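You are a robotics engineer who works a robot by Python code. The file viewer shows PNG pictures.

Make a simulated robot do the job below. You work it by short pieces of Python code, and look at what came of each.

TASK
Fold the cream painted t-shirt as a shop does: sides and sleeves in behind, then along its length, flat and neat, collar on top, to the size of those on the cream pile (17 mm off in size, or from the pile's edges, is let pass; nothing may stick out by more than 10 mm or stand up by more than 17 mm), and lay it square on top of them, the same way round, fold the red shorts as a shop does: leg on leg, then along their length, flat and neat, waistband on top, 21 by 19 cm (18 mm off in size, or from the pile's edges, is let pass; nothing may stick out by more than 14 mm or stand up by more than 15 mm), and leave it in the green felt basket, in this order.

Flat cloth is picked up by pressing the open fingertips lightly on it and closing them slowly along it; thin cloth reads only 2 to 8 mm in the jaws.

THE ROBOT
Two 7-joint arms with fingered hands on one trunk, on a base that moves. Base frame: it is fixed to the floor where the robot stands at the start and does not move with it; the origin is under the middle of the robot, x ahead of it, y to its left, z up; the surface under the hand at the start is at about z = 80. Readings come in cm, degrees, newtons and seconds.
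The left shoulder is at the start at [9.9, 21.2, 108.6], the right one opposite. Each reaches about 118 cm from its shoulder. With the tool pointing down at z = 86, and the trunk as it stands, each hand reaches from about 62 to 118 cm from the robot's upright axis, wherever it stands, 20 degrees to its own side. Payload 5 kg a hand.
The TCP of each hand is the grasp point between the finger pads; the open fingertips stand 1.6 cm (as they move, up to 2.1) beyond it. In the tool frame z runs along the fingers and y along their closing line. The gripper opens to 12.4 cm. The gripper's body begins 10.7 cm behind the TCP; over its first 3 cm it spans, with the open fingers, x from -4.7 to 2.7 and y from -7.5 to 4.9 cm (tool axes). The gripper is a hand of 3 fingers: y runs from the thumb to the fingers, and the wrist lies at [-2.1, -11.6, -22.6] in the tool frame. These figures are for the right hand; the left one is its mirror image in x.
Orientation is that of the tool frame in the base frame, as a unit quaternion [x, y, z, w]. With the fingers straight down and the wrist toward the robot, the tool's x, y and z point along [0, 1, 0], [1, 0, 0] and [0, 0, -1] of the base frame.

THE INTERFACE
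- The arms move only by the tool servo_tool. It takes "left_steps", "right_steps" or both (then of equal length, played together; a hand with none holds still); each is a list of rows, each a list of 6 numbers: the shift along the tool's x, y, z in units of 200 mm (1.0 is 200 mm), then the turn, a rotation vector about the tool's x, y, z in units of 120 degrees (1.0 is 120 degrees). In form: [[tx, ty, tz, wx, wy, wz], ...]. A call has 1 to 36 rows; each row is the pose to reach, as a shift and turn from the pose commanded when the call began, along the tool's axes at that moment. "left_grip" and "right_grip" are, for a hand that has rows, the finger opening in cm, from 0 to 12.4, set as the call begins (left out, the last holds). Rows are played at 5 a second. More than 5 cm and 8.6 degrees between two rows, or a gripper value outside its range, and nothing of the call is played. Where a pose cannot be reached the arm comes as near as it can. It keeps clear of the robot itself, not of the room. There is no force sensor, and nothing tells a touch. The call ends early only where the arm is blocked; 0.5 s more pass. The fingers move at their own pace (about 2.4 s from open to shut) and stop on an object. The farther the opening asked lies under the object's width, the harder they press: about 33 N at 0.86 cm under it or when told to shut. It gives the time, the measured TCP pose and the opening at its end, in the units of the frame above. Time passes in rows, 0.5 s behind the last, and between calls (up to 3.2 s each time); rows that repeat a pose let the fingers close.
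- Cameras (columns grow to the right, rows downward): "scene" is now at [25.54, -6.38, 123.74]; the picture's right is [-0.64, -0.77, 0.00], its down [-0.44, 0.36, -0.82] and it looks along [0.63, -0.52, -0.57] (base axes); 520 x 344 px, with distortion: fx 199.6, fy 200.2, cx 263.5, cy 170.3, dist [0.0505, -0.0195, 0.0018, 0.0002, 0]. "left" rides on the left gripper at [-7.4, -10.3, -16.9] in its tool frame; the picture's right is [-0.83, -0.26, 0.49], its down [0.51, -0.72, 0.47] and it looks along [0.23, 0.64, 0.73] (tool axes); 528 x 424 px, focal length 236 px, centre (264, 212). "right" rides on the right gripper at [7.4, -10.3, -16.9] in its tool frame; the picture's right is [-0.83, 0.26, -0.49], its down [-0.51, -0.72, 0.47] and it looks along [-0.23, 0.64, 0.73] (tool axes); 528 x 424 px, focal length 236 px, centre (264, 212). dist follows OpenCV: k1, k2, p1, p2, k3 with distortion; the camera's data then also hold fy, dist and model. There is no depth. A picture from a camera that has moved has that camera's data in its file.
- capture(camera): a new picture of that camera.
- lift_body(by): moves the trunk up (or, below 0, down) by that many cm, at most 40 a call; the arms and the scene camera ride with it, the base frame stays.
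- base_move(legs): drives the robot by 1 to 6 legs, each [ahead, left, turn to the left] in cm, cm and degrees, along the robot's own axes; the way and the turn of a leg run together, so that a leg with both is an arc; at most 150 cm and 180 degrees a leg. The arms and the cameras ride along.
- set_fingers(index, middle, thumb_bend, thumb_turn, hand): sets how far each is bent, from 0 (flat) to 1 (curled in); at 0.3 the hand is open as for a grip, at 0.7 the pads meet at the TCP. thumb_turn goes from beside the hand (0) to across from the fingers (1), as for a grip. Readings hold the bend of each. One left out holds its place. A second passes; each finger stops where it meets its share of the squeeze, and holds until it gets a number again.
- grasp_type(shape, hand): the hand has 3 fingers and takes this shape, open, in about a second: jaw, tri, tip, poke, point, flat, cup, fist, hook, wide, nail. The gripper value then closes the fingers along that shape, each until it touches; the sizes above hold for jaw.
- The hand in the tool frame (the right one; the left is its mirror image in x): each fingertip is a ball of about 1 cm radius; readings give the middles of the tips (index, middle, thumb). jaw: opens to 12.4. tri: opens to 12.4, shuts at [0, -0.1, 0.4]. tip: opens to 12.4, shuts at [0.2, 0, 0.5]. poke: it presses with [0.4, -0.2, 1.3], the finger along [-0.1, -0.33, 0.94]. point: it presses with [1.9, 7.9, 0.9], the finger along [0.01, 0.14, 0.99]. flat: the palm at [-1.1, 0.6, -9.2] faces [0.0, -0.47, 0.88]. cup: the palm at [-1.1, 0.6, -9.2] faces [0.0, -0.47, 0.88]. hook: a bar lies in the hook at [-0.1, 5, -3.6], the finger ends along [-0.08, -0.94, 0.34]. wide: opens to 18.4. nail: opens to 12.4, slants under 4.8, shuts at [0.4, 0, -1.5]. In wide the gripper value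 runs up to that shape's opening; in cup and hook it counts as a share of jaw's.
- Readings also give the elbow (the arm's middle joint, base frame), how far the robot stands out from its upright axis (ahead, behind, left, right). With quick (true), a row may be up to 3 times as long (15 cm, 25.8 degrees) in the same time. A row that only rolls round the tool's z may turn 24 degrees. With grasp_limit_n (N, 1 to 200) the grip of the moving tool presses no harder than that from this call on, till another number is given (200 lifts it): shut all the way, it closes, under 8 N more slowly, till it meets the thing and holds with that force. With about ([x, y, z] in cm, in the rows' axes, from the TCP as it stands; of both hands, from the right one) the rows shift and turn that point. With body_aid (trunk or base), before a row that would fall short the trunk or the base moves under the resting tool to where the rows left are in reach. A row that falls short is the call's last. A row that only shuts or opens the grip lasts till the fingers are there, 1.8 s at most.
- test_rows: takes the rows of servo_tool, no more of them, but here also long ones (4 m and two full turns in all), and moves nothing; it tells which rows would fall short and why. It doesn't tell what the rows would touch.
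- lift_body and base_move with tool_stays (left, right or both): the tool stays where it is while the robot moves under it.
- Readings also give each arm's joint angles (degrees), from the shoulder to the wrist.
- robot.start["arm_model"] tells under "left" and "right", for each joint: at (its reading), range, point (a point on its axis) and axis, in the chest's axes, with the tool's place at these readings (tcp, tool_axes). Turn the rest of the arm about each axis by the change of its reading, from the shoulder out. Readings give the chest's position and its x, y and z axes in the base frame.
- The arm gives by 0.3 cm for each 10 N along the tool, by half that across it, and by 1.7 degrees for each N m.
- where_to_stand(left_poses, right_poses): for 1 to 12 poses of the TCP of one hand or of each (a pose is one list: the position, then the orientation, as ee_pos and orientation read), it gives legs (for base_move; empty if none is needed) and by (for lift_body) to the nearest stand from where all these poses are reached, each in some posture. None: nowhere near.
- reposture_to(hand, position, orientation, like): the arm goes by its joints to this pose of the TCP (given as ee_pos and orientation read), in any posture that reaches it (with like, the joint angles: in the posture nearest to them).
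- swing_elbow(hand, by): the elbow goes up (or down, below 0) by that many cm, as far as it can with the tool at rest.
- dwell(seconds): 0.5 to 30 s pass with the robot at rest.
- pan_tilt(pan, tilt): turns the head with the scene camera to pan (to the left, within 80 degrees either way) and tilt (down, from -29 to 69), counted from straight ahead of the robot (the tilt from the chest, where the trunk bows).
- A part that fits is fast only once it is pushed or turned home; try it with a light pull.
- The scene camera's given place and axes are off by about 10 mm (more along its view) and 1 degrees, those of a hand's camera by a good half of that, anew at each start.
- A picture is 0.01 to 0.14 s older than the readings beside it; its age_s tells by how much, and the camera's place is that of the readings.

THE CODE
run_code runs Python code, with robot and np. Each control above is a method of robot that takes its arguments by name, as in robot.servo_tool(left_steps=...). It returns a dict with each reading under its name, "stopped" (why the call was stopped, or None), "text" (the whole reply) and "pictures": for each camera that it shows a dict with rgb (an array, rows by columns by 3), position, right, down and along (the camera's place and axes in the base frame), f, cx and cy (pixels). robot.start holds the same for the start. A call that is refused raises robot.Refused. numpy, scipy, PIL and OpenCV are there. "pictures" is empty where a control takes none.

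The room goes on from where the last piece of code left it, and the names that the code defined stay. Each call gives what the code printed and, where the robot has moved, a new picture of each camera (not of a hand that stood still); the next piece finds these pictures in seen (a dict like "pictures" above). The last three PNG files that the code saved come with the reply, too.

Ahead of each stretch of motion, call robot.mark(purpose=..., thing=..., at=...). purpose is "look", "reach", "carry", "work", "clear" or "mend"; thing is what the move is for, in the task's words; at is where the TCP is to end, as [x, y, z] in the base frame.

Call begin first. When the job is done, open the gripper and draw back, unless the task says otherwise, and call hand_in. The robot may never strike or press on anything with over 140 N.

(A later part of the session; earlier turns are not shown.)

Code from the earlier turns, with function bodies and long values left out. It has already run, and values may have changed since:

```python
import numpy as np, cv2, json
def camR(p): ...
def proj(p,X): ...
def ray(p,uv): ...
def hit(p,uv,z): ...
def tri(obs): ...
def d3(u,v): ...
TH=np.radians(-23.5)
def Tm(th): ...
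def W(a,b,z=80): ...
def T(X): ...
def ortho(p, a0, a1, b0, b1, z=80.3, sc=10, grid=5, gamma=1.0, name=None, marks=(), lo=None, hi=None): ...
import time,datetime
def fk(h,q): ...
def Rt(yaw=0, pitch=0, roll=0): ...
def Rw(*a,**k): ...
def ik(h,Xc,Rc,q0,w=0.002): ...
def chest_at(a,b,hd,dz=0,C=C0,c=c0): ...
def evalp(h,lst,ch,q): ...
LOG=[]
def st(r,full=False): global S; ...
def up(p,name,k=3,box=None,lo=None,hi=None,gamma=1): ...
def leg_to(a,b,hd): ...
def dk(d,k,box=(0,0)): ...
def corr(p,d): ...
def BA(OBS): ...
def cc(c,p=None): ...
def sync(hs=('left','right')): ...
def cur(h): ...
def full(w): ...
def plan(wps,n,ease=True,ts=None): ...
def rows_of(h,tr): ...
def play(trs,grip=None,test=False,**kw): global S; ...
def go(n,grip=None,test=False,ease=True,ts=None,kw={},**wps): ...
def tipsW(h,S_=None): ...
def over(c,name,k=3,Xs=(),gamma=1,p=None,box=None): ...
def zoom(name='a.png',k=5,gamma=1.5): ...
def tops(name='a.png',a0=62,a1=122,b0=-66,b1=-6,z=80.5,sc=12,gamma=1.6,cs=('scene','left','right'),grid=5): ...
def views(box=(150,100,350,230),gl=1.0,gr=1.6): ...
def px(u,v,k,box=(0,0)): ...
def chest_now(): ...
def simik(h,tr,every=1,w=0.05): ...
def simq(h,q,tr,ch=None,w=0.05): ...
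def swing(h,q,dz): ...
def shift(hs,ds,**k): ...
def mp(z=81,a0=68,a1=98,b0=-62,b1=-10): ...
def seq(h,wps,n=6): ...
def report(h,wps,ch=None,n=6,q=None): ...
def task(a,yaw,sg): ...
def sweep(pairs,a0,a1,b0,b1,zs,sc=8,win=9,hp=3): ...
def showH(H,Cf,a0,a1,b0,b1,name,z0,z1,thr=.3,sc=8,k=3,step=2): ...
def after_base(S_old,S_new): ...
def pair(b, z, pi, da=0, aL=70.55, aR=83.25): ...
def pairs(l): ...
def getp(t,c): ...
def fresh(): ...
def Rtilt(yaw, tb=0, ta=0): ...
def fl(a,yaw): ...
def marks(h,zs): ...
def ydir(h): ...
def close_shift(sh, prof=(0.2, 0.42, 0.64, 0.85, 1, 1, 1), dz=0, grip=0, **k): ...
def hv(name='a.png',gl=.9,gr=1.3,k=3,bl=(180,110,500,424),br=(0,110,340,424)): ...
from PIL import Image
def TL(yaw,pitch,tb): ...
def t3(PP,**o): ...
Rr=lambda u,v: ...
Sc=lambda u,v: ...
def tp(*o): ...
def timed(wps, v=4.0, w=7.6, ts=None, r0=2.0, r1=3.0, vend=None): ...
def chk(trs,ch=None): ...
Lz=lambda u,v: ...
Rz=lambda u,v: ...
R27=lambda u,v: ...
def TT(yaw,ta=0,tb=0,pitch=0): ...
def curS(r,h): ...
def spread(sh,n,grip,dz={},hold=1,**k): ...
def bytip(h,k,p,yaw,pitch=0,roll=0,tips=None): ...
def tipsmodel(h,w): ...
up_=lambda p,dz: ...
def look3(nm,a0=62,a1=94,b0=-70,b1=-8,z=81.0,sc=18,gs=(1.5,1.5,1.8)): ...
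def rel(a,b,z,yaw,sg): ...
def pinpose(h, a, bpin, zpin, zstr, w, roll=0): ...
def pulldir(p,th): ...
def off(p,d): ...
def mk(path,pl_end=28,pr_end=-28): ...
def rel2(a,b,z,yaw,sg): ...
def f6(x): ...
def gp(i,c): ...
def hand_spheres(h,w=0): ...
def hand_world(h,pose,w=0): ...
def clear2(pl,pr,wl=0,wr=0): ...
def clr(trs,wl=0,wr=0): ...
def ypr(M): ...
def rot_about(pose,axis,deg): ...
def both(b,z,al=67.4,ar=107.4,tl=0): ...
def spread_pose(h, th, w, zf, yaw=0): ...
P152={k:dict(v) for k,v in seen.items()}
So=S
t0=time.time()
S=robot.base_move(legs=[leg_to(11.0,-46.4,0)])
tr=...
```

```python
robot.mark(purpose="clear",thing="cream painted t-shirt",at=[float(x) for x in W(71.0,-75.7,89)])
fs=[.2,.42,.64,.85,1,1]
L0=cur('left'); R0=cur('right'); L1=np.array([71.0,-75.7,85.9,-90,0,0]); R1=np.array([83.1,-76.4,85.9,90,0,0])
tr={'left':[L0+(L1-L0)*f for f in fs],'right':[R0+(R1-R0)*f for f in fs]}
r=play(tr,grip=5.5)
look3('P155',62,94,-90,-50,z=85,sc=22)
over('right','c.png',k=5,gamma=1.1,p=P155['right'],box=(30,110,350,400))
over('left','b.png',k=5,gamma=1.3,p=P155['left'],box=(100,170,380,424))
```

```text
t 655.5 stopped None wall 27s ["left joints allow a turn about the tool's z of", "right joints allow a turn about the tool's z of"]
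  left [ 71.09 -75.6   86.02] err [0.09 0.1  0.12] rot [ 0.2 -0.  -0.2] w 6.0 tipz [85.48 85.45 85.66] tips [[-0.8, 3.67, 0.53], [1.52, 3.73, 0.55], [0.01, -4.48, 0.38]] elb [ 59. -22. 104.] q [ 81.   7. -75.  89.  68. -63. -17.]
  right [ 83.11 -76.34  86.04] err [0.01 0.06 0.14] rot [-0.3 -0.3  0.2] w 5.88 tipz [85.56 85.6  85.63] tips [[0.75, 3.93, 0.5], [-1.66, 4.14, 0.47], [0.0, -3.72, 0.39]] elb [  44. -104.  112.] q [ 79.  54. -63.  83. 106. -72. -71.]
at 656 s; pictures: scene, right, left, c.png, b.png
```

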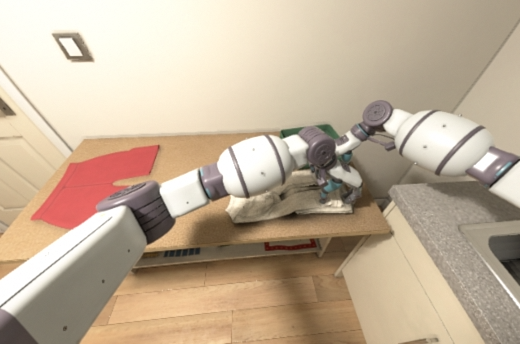

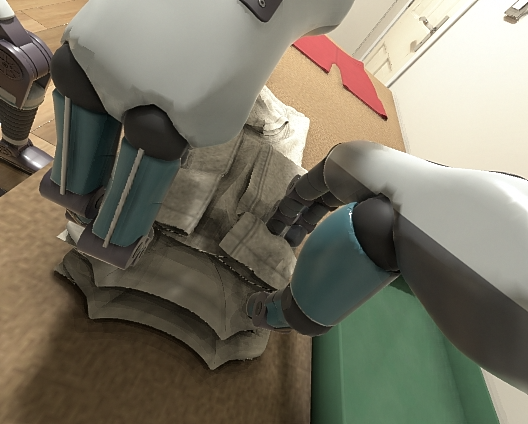

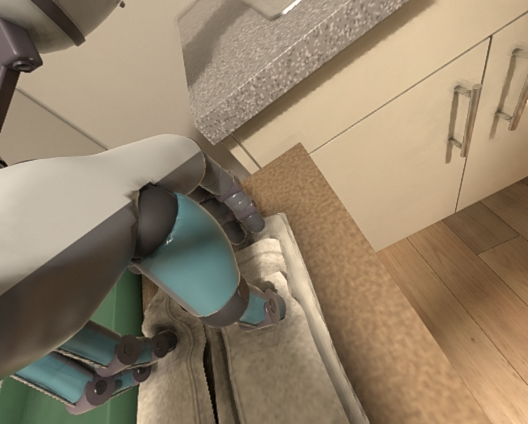

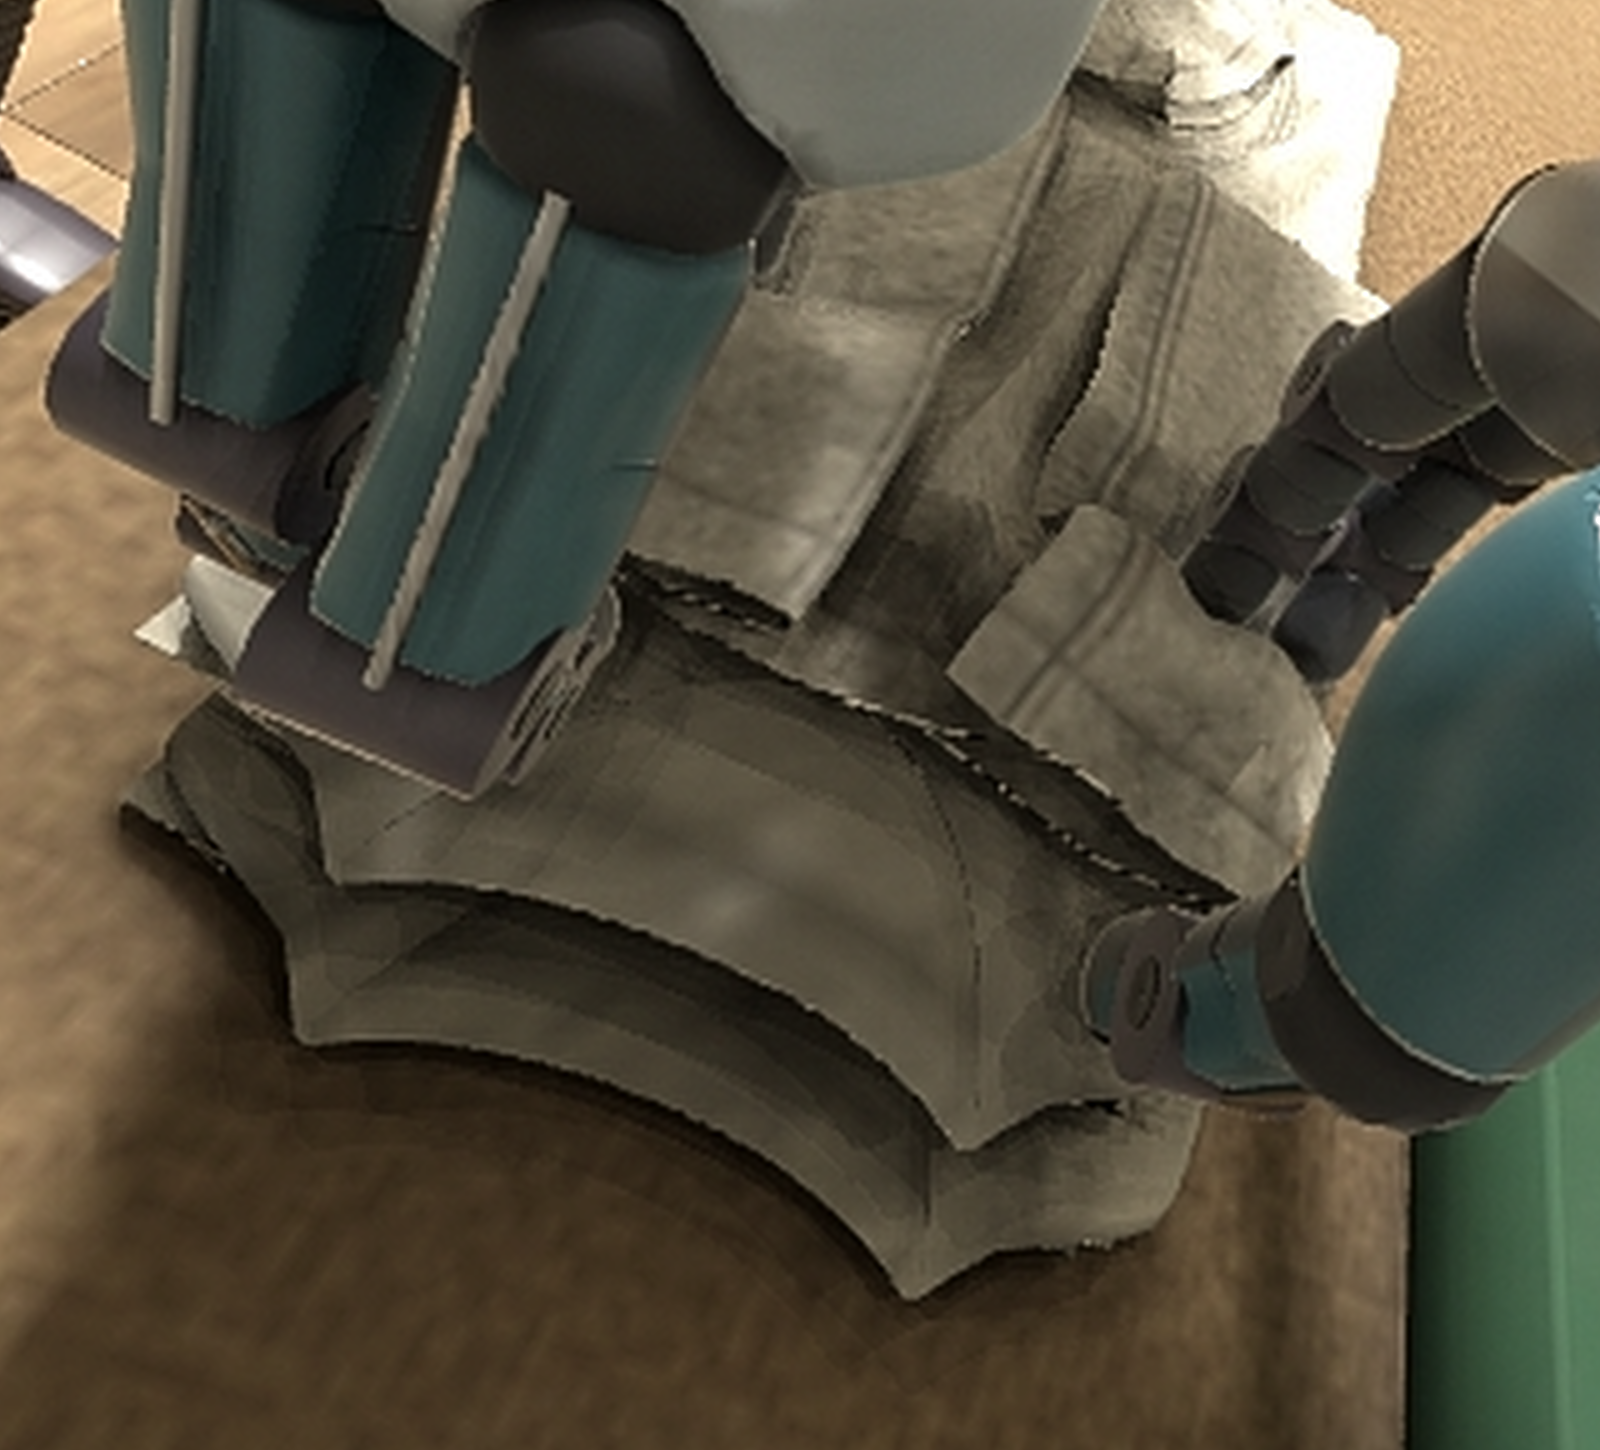

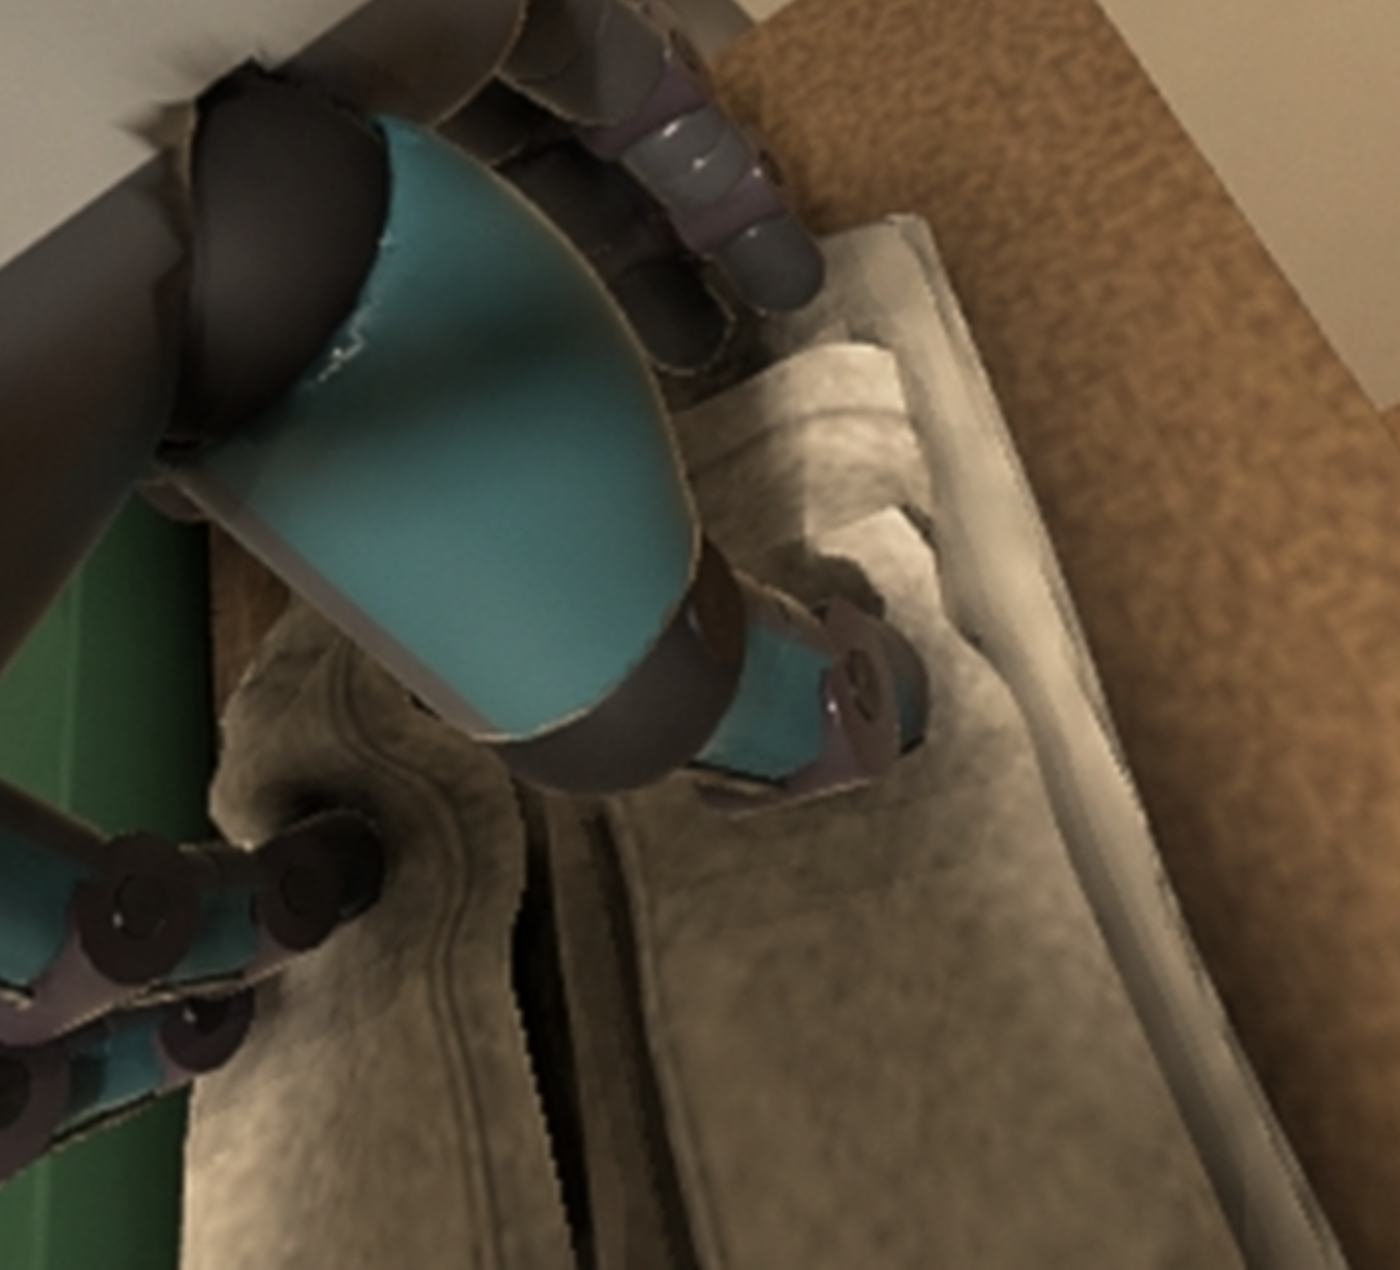

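View /workdir/runs/start0/a.png

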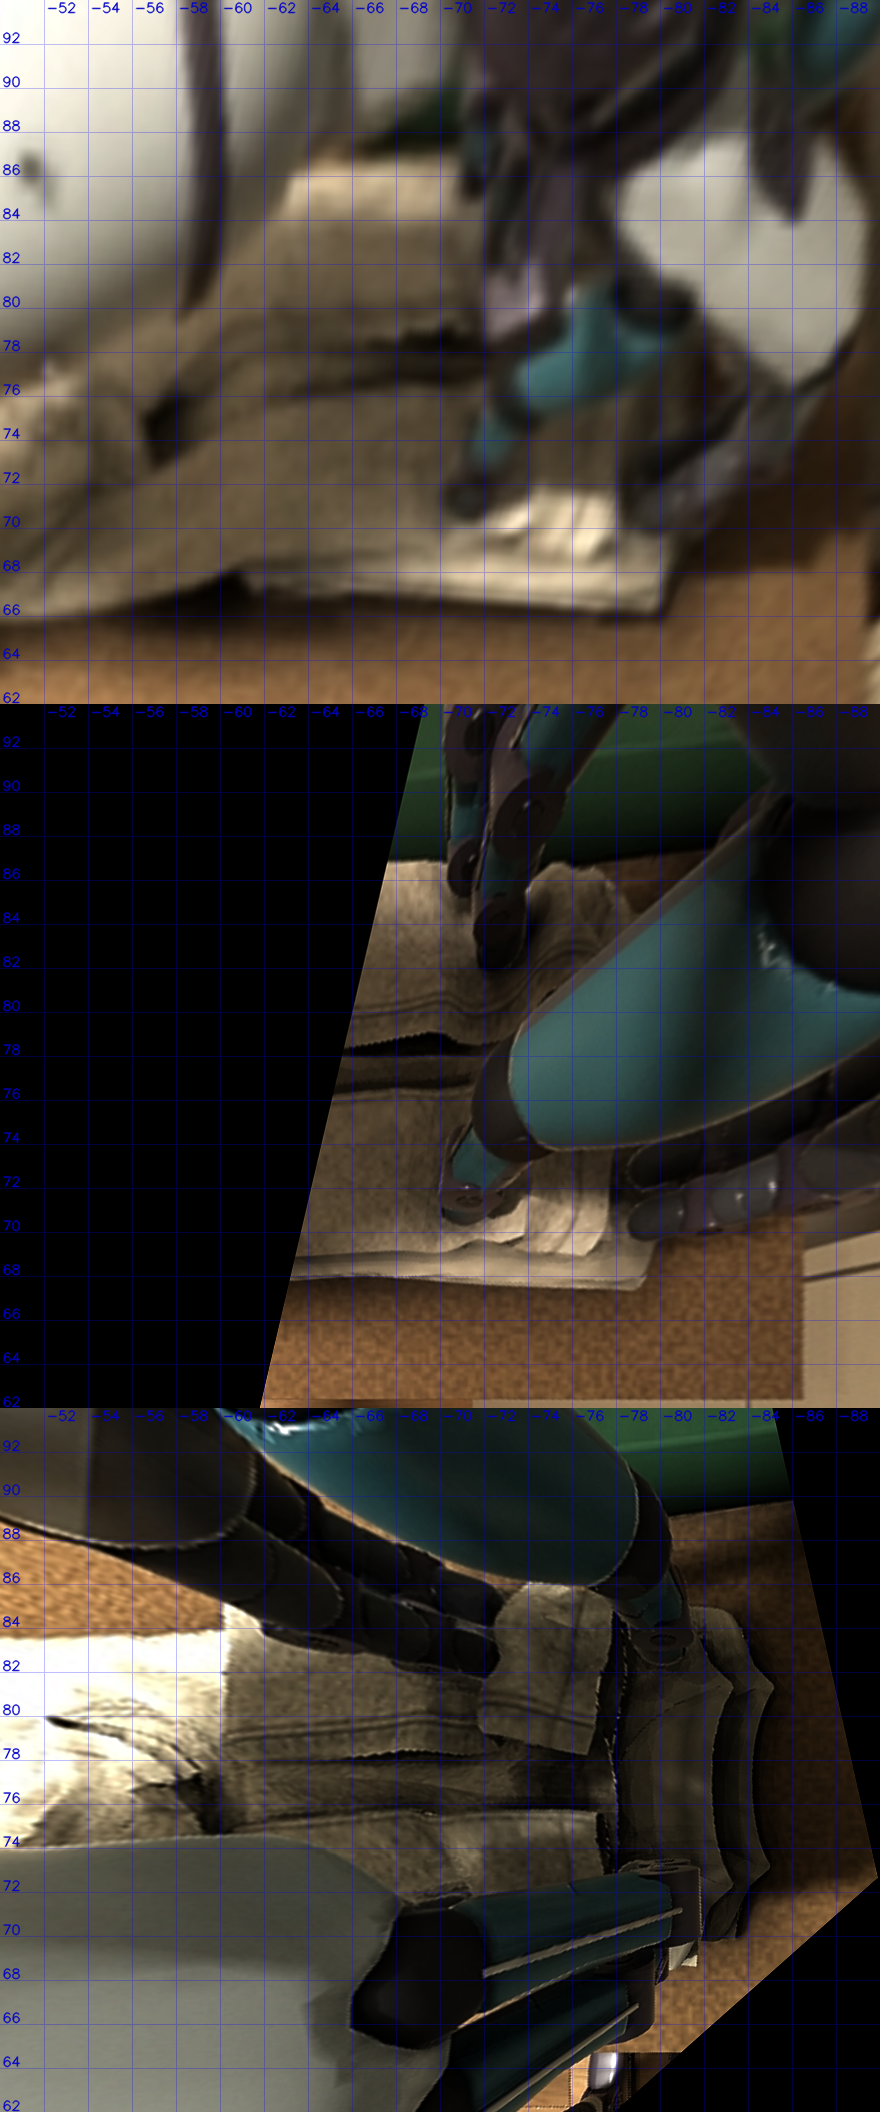

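```python
over('scene','b.png',k=12,gamma=1.3,p=P155['scene'],box=(270,160,380,225))
cams=[cc(c,P155[c]) for c in ('left','right')]
H,Cf=sweep(cams,66,88,-84,-60,np.arange(83.5,89.01,.15),sc=8,win=9,hp=4)
showH(H,Cf,66,88,-84,-60,'c.png',84,88,thr=.25,sc=8,k=5,step=1.5)
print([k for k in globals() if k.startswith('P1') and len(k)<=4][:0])
```

```text
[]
at 656 s; pictures: b.png, c.png
```

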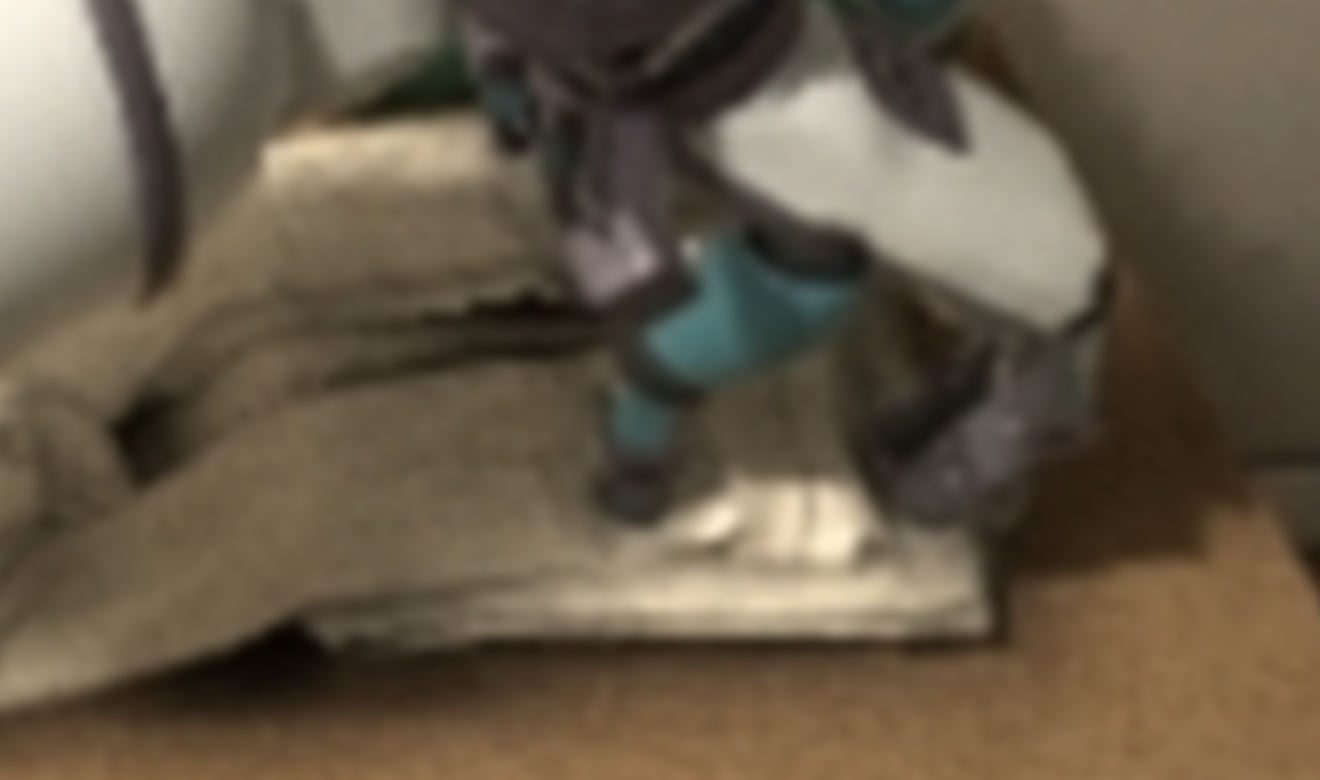

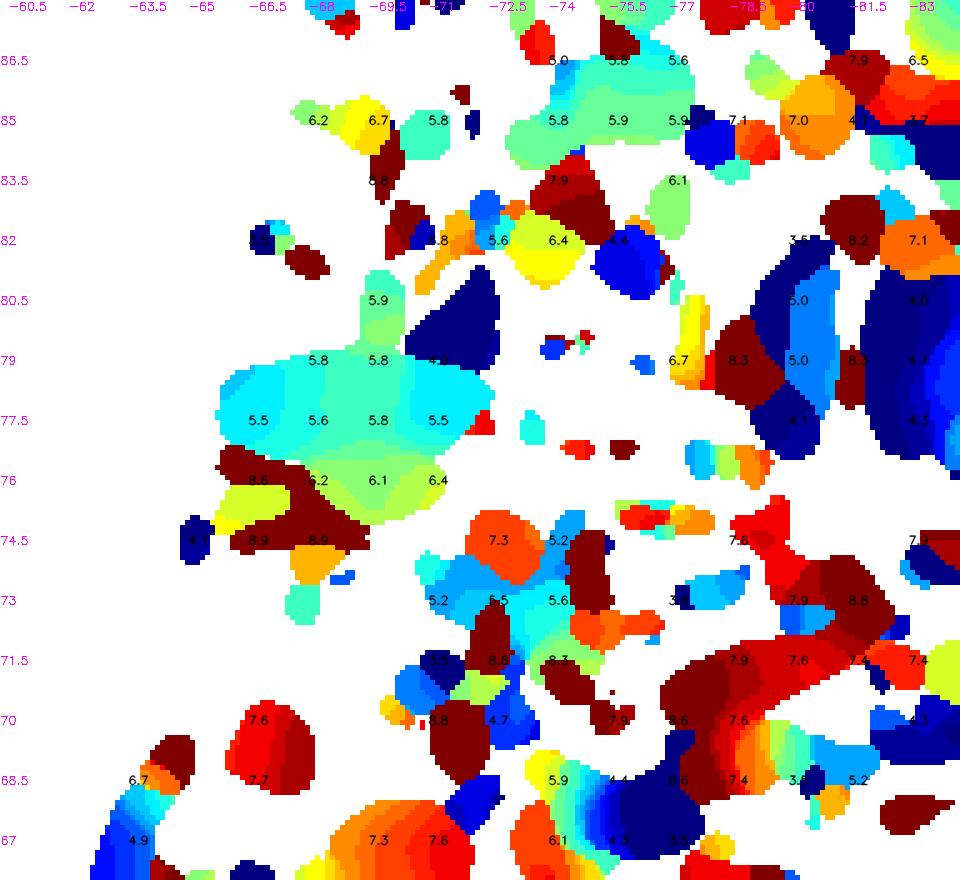

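```python
robot.mark(purpose="work",thing="cream painted t-shirt",at=[float(x) for x in W(71.2,-82.6,85.9)])
wl=[(71.1,-75.8,87.6,-90,0,0),(71.2,-77.8,88.6,-90,0,0),(71.3,-79.7,87.6,-90,0,0),(71.3,-80.0,85.85,-90,0,0)]
wr=[(83.1,-76.4,87.8,90,0,0),(83.0,-78.3,88.9,90,0,0),(83.1,-80.3,87.7,90,0,0),(83.1,-80.6,85.8,90,0,0)]
tr=timed({'left':wl,'right':wr},v=1.3,vend=.45,r0=1.5,r1=1.5)
clr(tr,5.5,5.5); chk(tr); r=play(tr,test=True)
r=play(tr)
look3('P156',62,94,-90,-50,z=85,sc=18)
over('right','c.png',k=5,gamma=1.1,p=P156['right'],box=(30,110,350,400))
over('left','b.png',k=5,gamma=1.3,p=P156['left'],box=(100,170,380,424))
for h in ('left','right'): print(h,np.round([T(x) for x in tipsW(h)],1).tolist())
```

```text
hand clearance 4.3
left 10 rows; maxstep 1.0 |q6|min 62.0 err 0.0 marg 25.0 end [ 82.   2. -76.  83.  67. -62. -17.] elb [ 59. -27. 104.]
right 10 rows; maxstep 1.0 |q6|min 72.0 err 0.0 marg 41.0 end [ 78.  56. -62.  81. 108. -73. -76.] elb [  43. -105.  113.]
every row is in reach
left fingertips at the last pose, as now bent (base frame): [[31.3, -104.9, 85.3], [33.4, -105.8, 85.3], [35.1, -98.2, 85.4]]
right fingertips at the last pose, as now bent (base frame): [[44.7, -103.6, 85.4], [47.0, -104.4, 85.4], [42.5, -110.6, 85.5]]
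t 658.6 stopped None wall 45s ["left joints allow a turn about the tool's z of", "right joints allow a turn about the tool's z of"]
  left [ 71.28 -80.04  85.98] err [-0.02 -0.04  0.13] rot [ 0.   0.1 -0.1] w 5.46 tipz [85.45 85.43 85.78] tips [[-0.8, 3.67, 0.53], [1.52, 3.73, 0.55], [0.0, -3.76, 0.2]] elb [ 59. -27. 104.] q [ 82.   2. -76.  83.  68. -62. -17.]
  right [ 83.23 -80.49  86.23] err [0.13 0.11 0.43] rot [-0.7 -0.2  0.2] w 5.48 tipz [85.82 85.78 85.79] tips [[0.91, 3.69, 0.45], [-1.55, 3.65, 0.5], [0.0, -3.72, 0.39]] elb [  43. -105.  113.] q [ 78.  56. -62.  80. 108. -73. -76.]
left [[70.5, -83.7, 85.4], [72.8, -83.8, 85.4], [71.3, -76.3, 85.8]]
right [[82.3, -76.8, 85.8], [84.8, -76.8, 85.8], [83.2, -84.2, 85.8]]
at 659 s; pictures: scene, right, left, a.png, c.png, b.png
```

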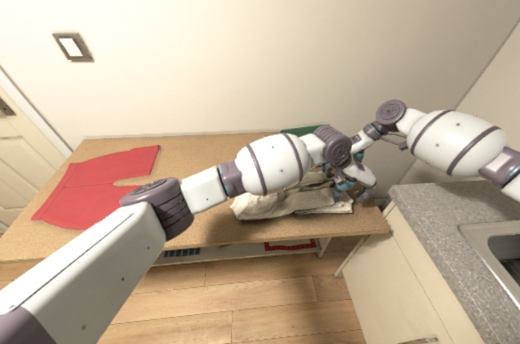

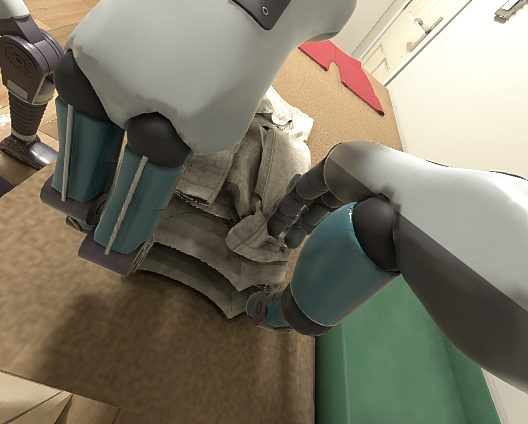

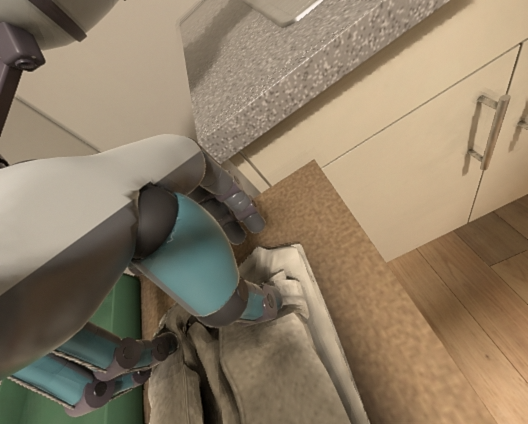

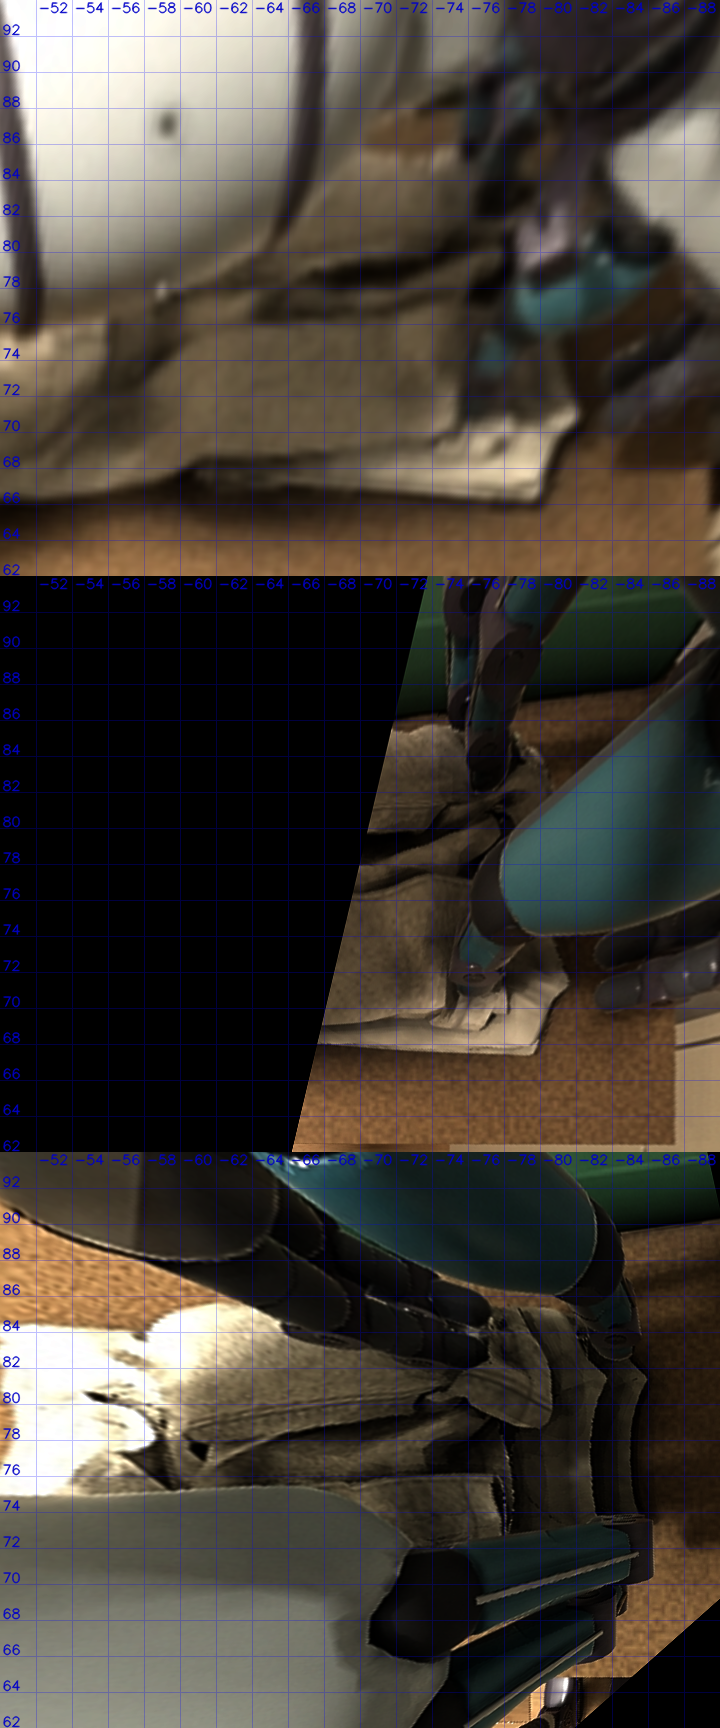

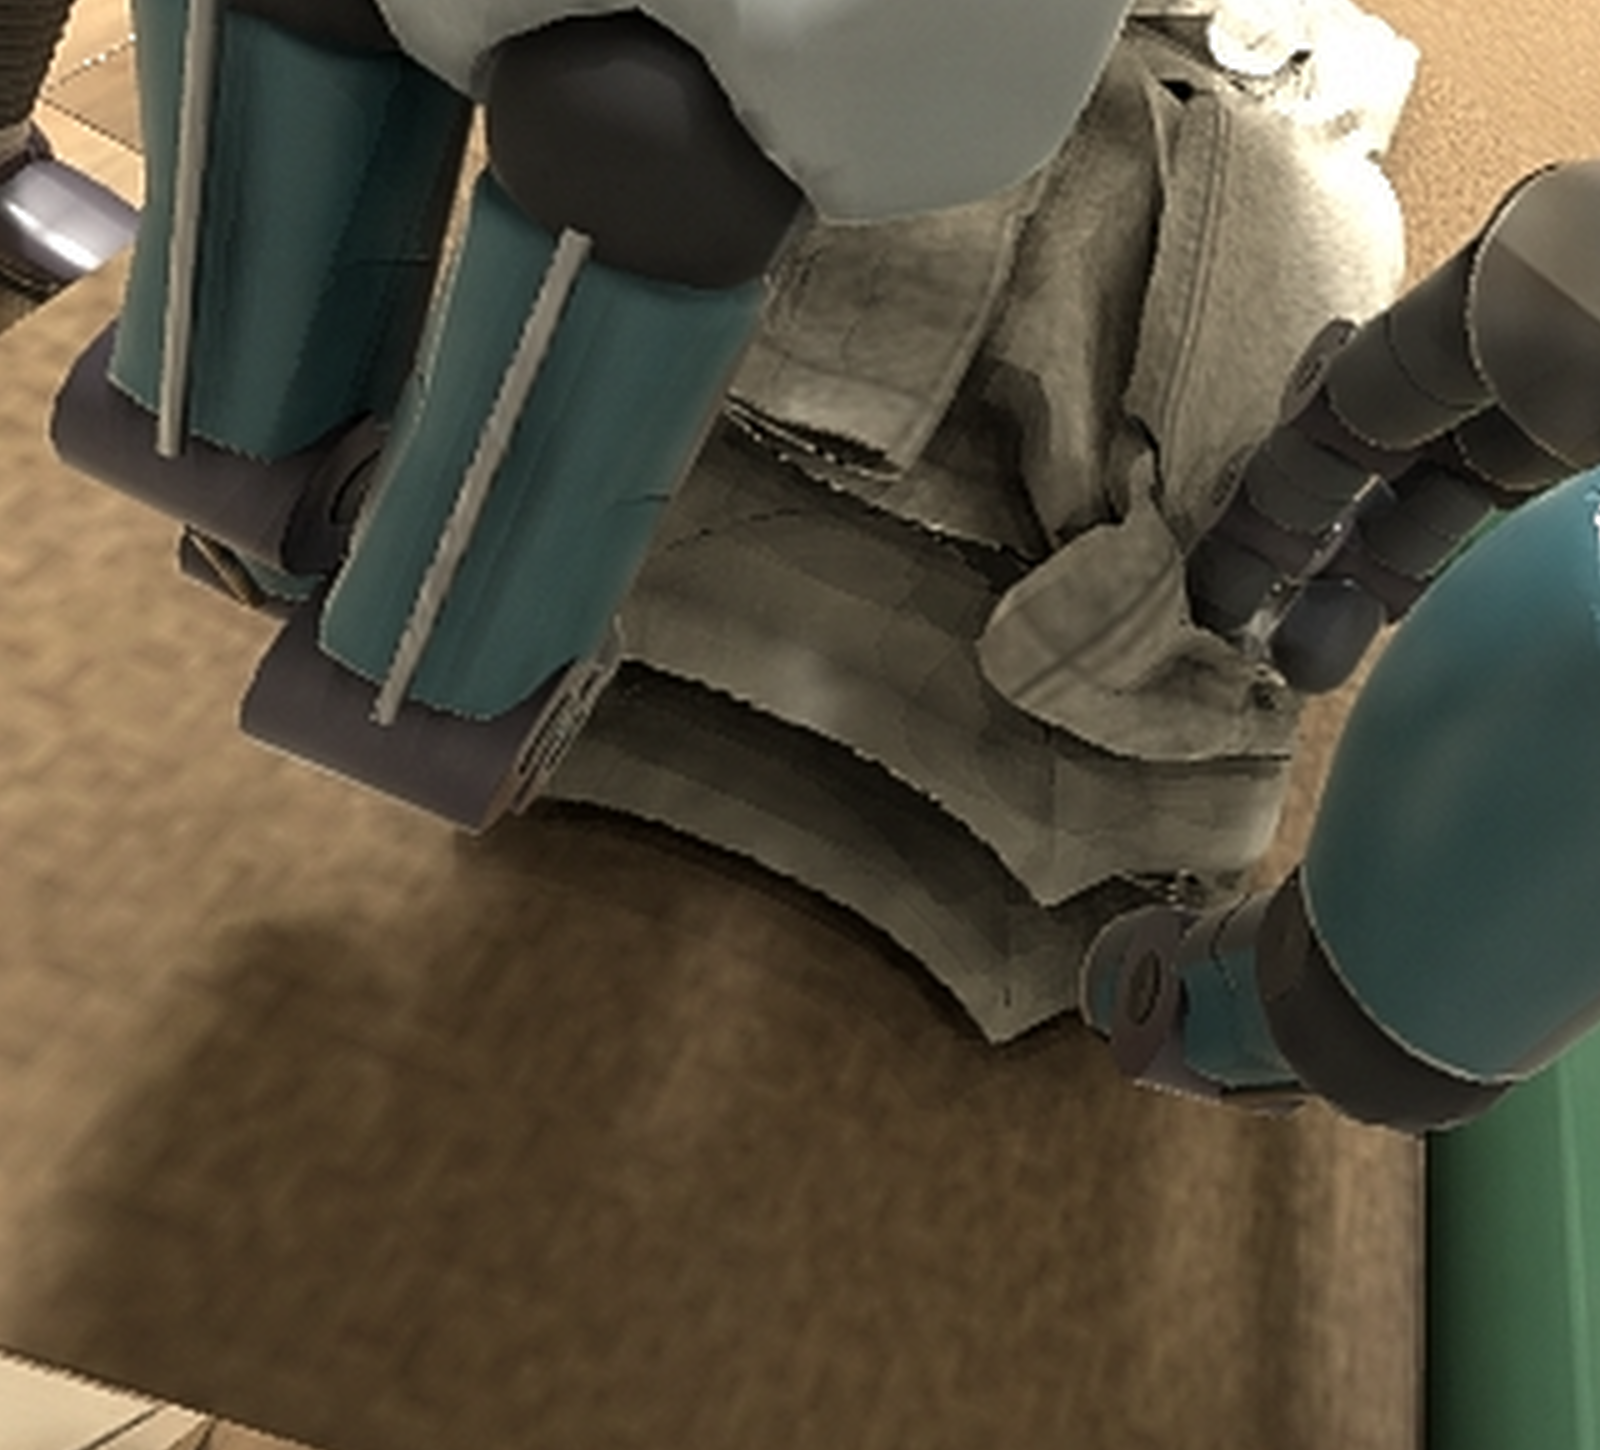

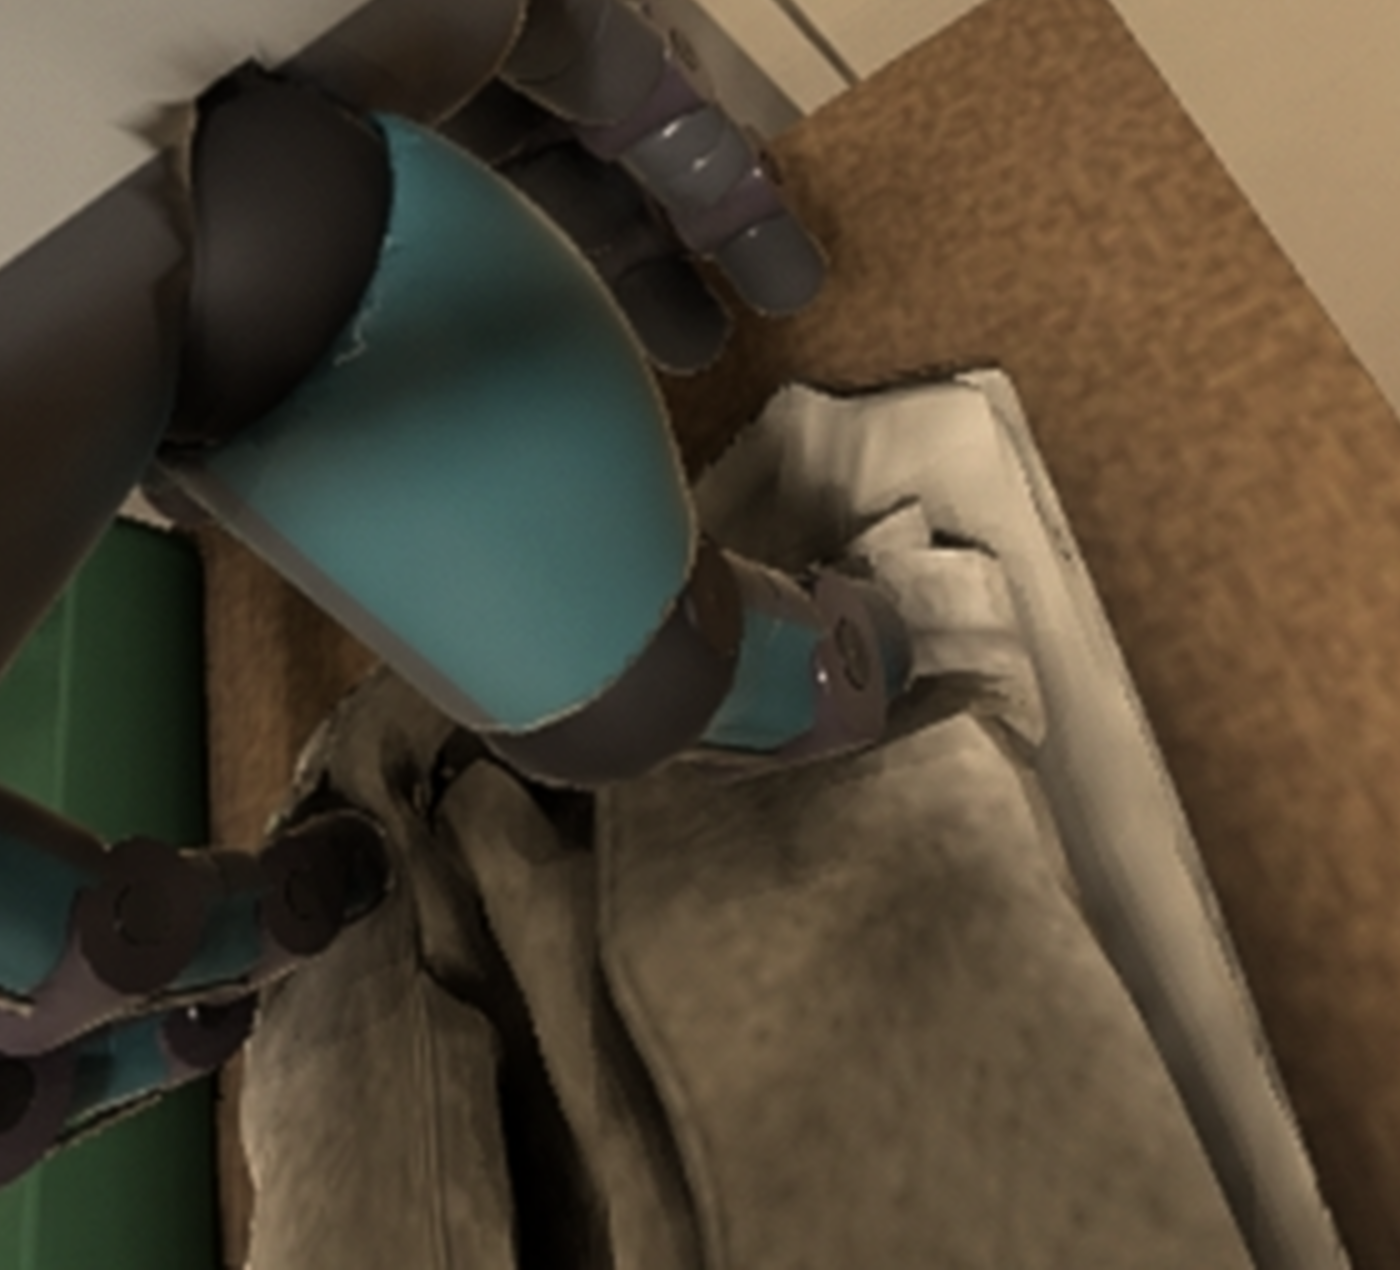

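```python
ims=[over('right',None,k=9,gamma=.85,p=P[ 'right'],box=(215,175,315,285)) for P in (P155,P156)]
Image.fromarray(np.hstack(ims)).save('b.png')
ims=[over('left',None,k=7,gamma=.8,p=P['left'],box=(100,290,240,424)) for P in (P155,P156)]
Image.fromarray(np.hstack(ims)).save('c.png')
ims=[over('scene',None,k=8,gamma=1.2,p=P['scene'],box=(215,160,385,235)) for P in (P155,P156)]
Image.fromarray(np.vstack(ims)).save('a.png')
```

```text
at 659 s; pictures: b.png, c.png, a.png
```

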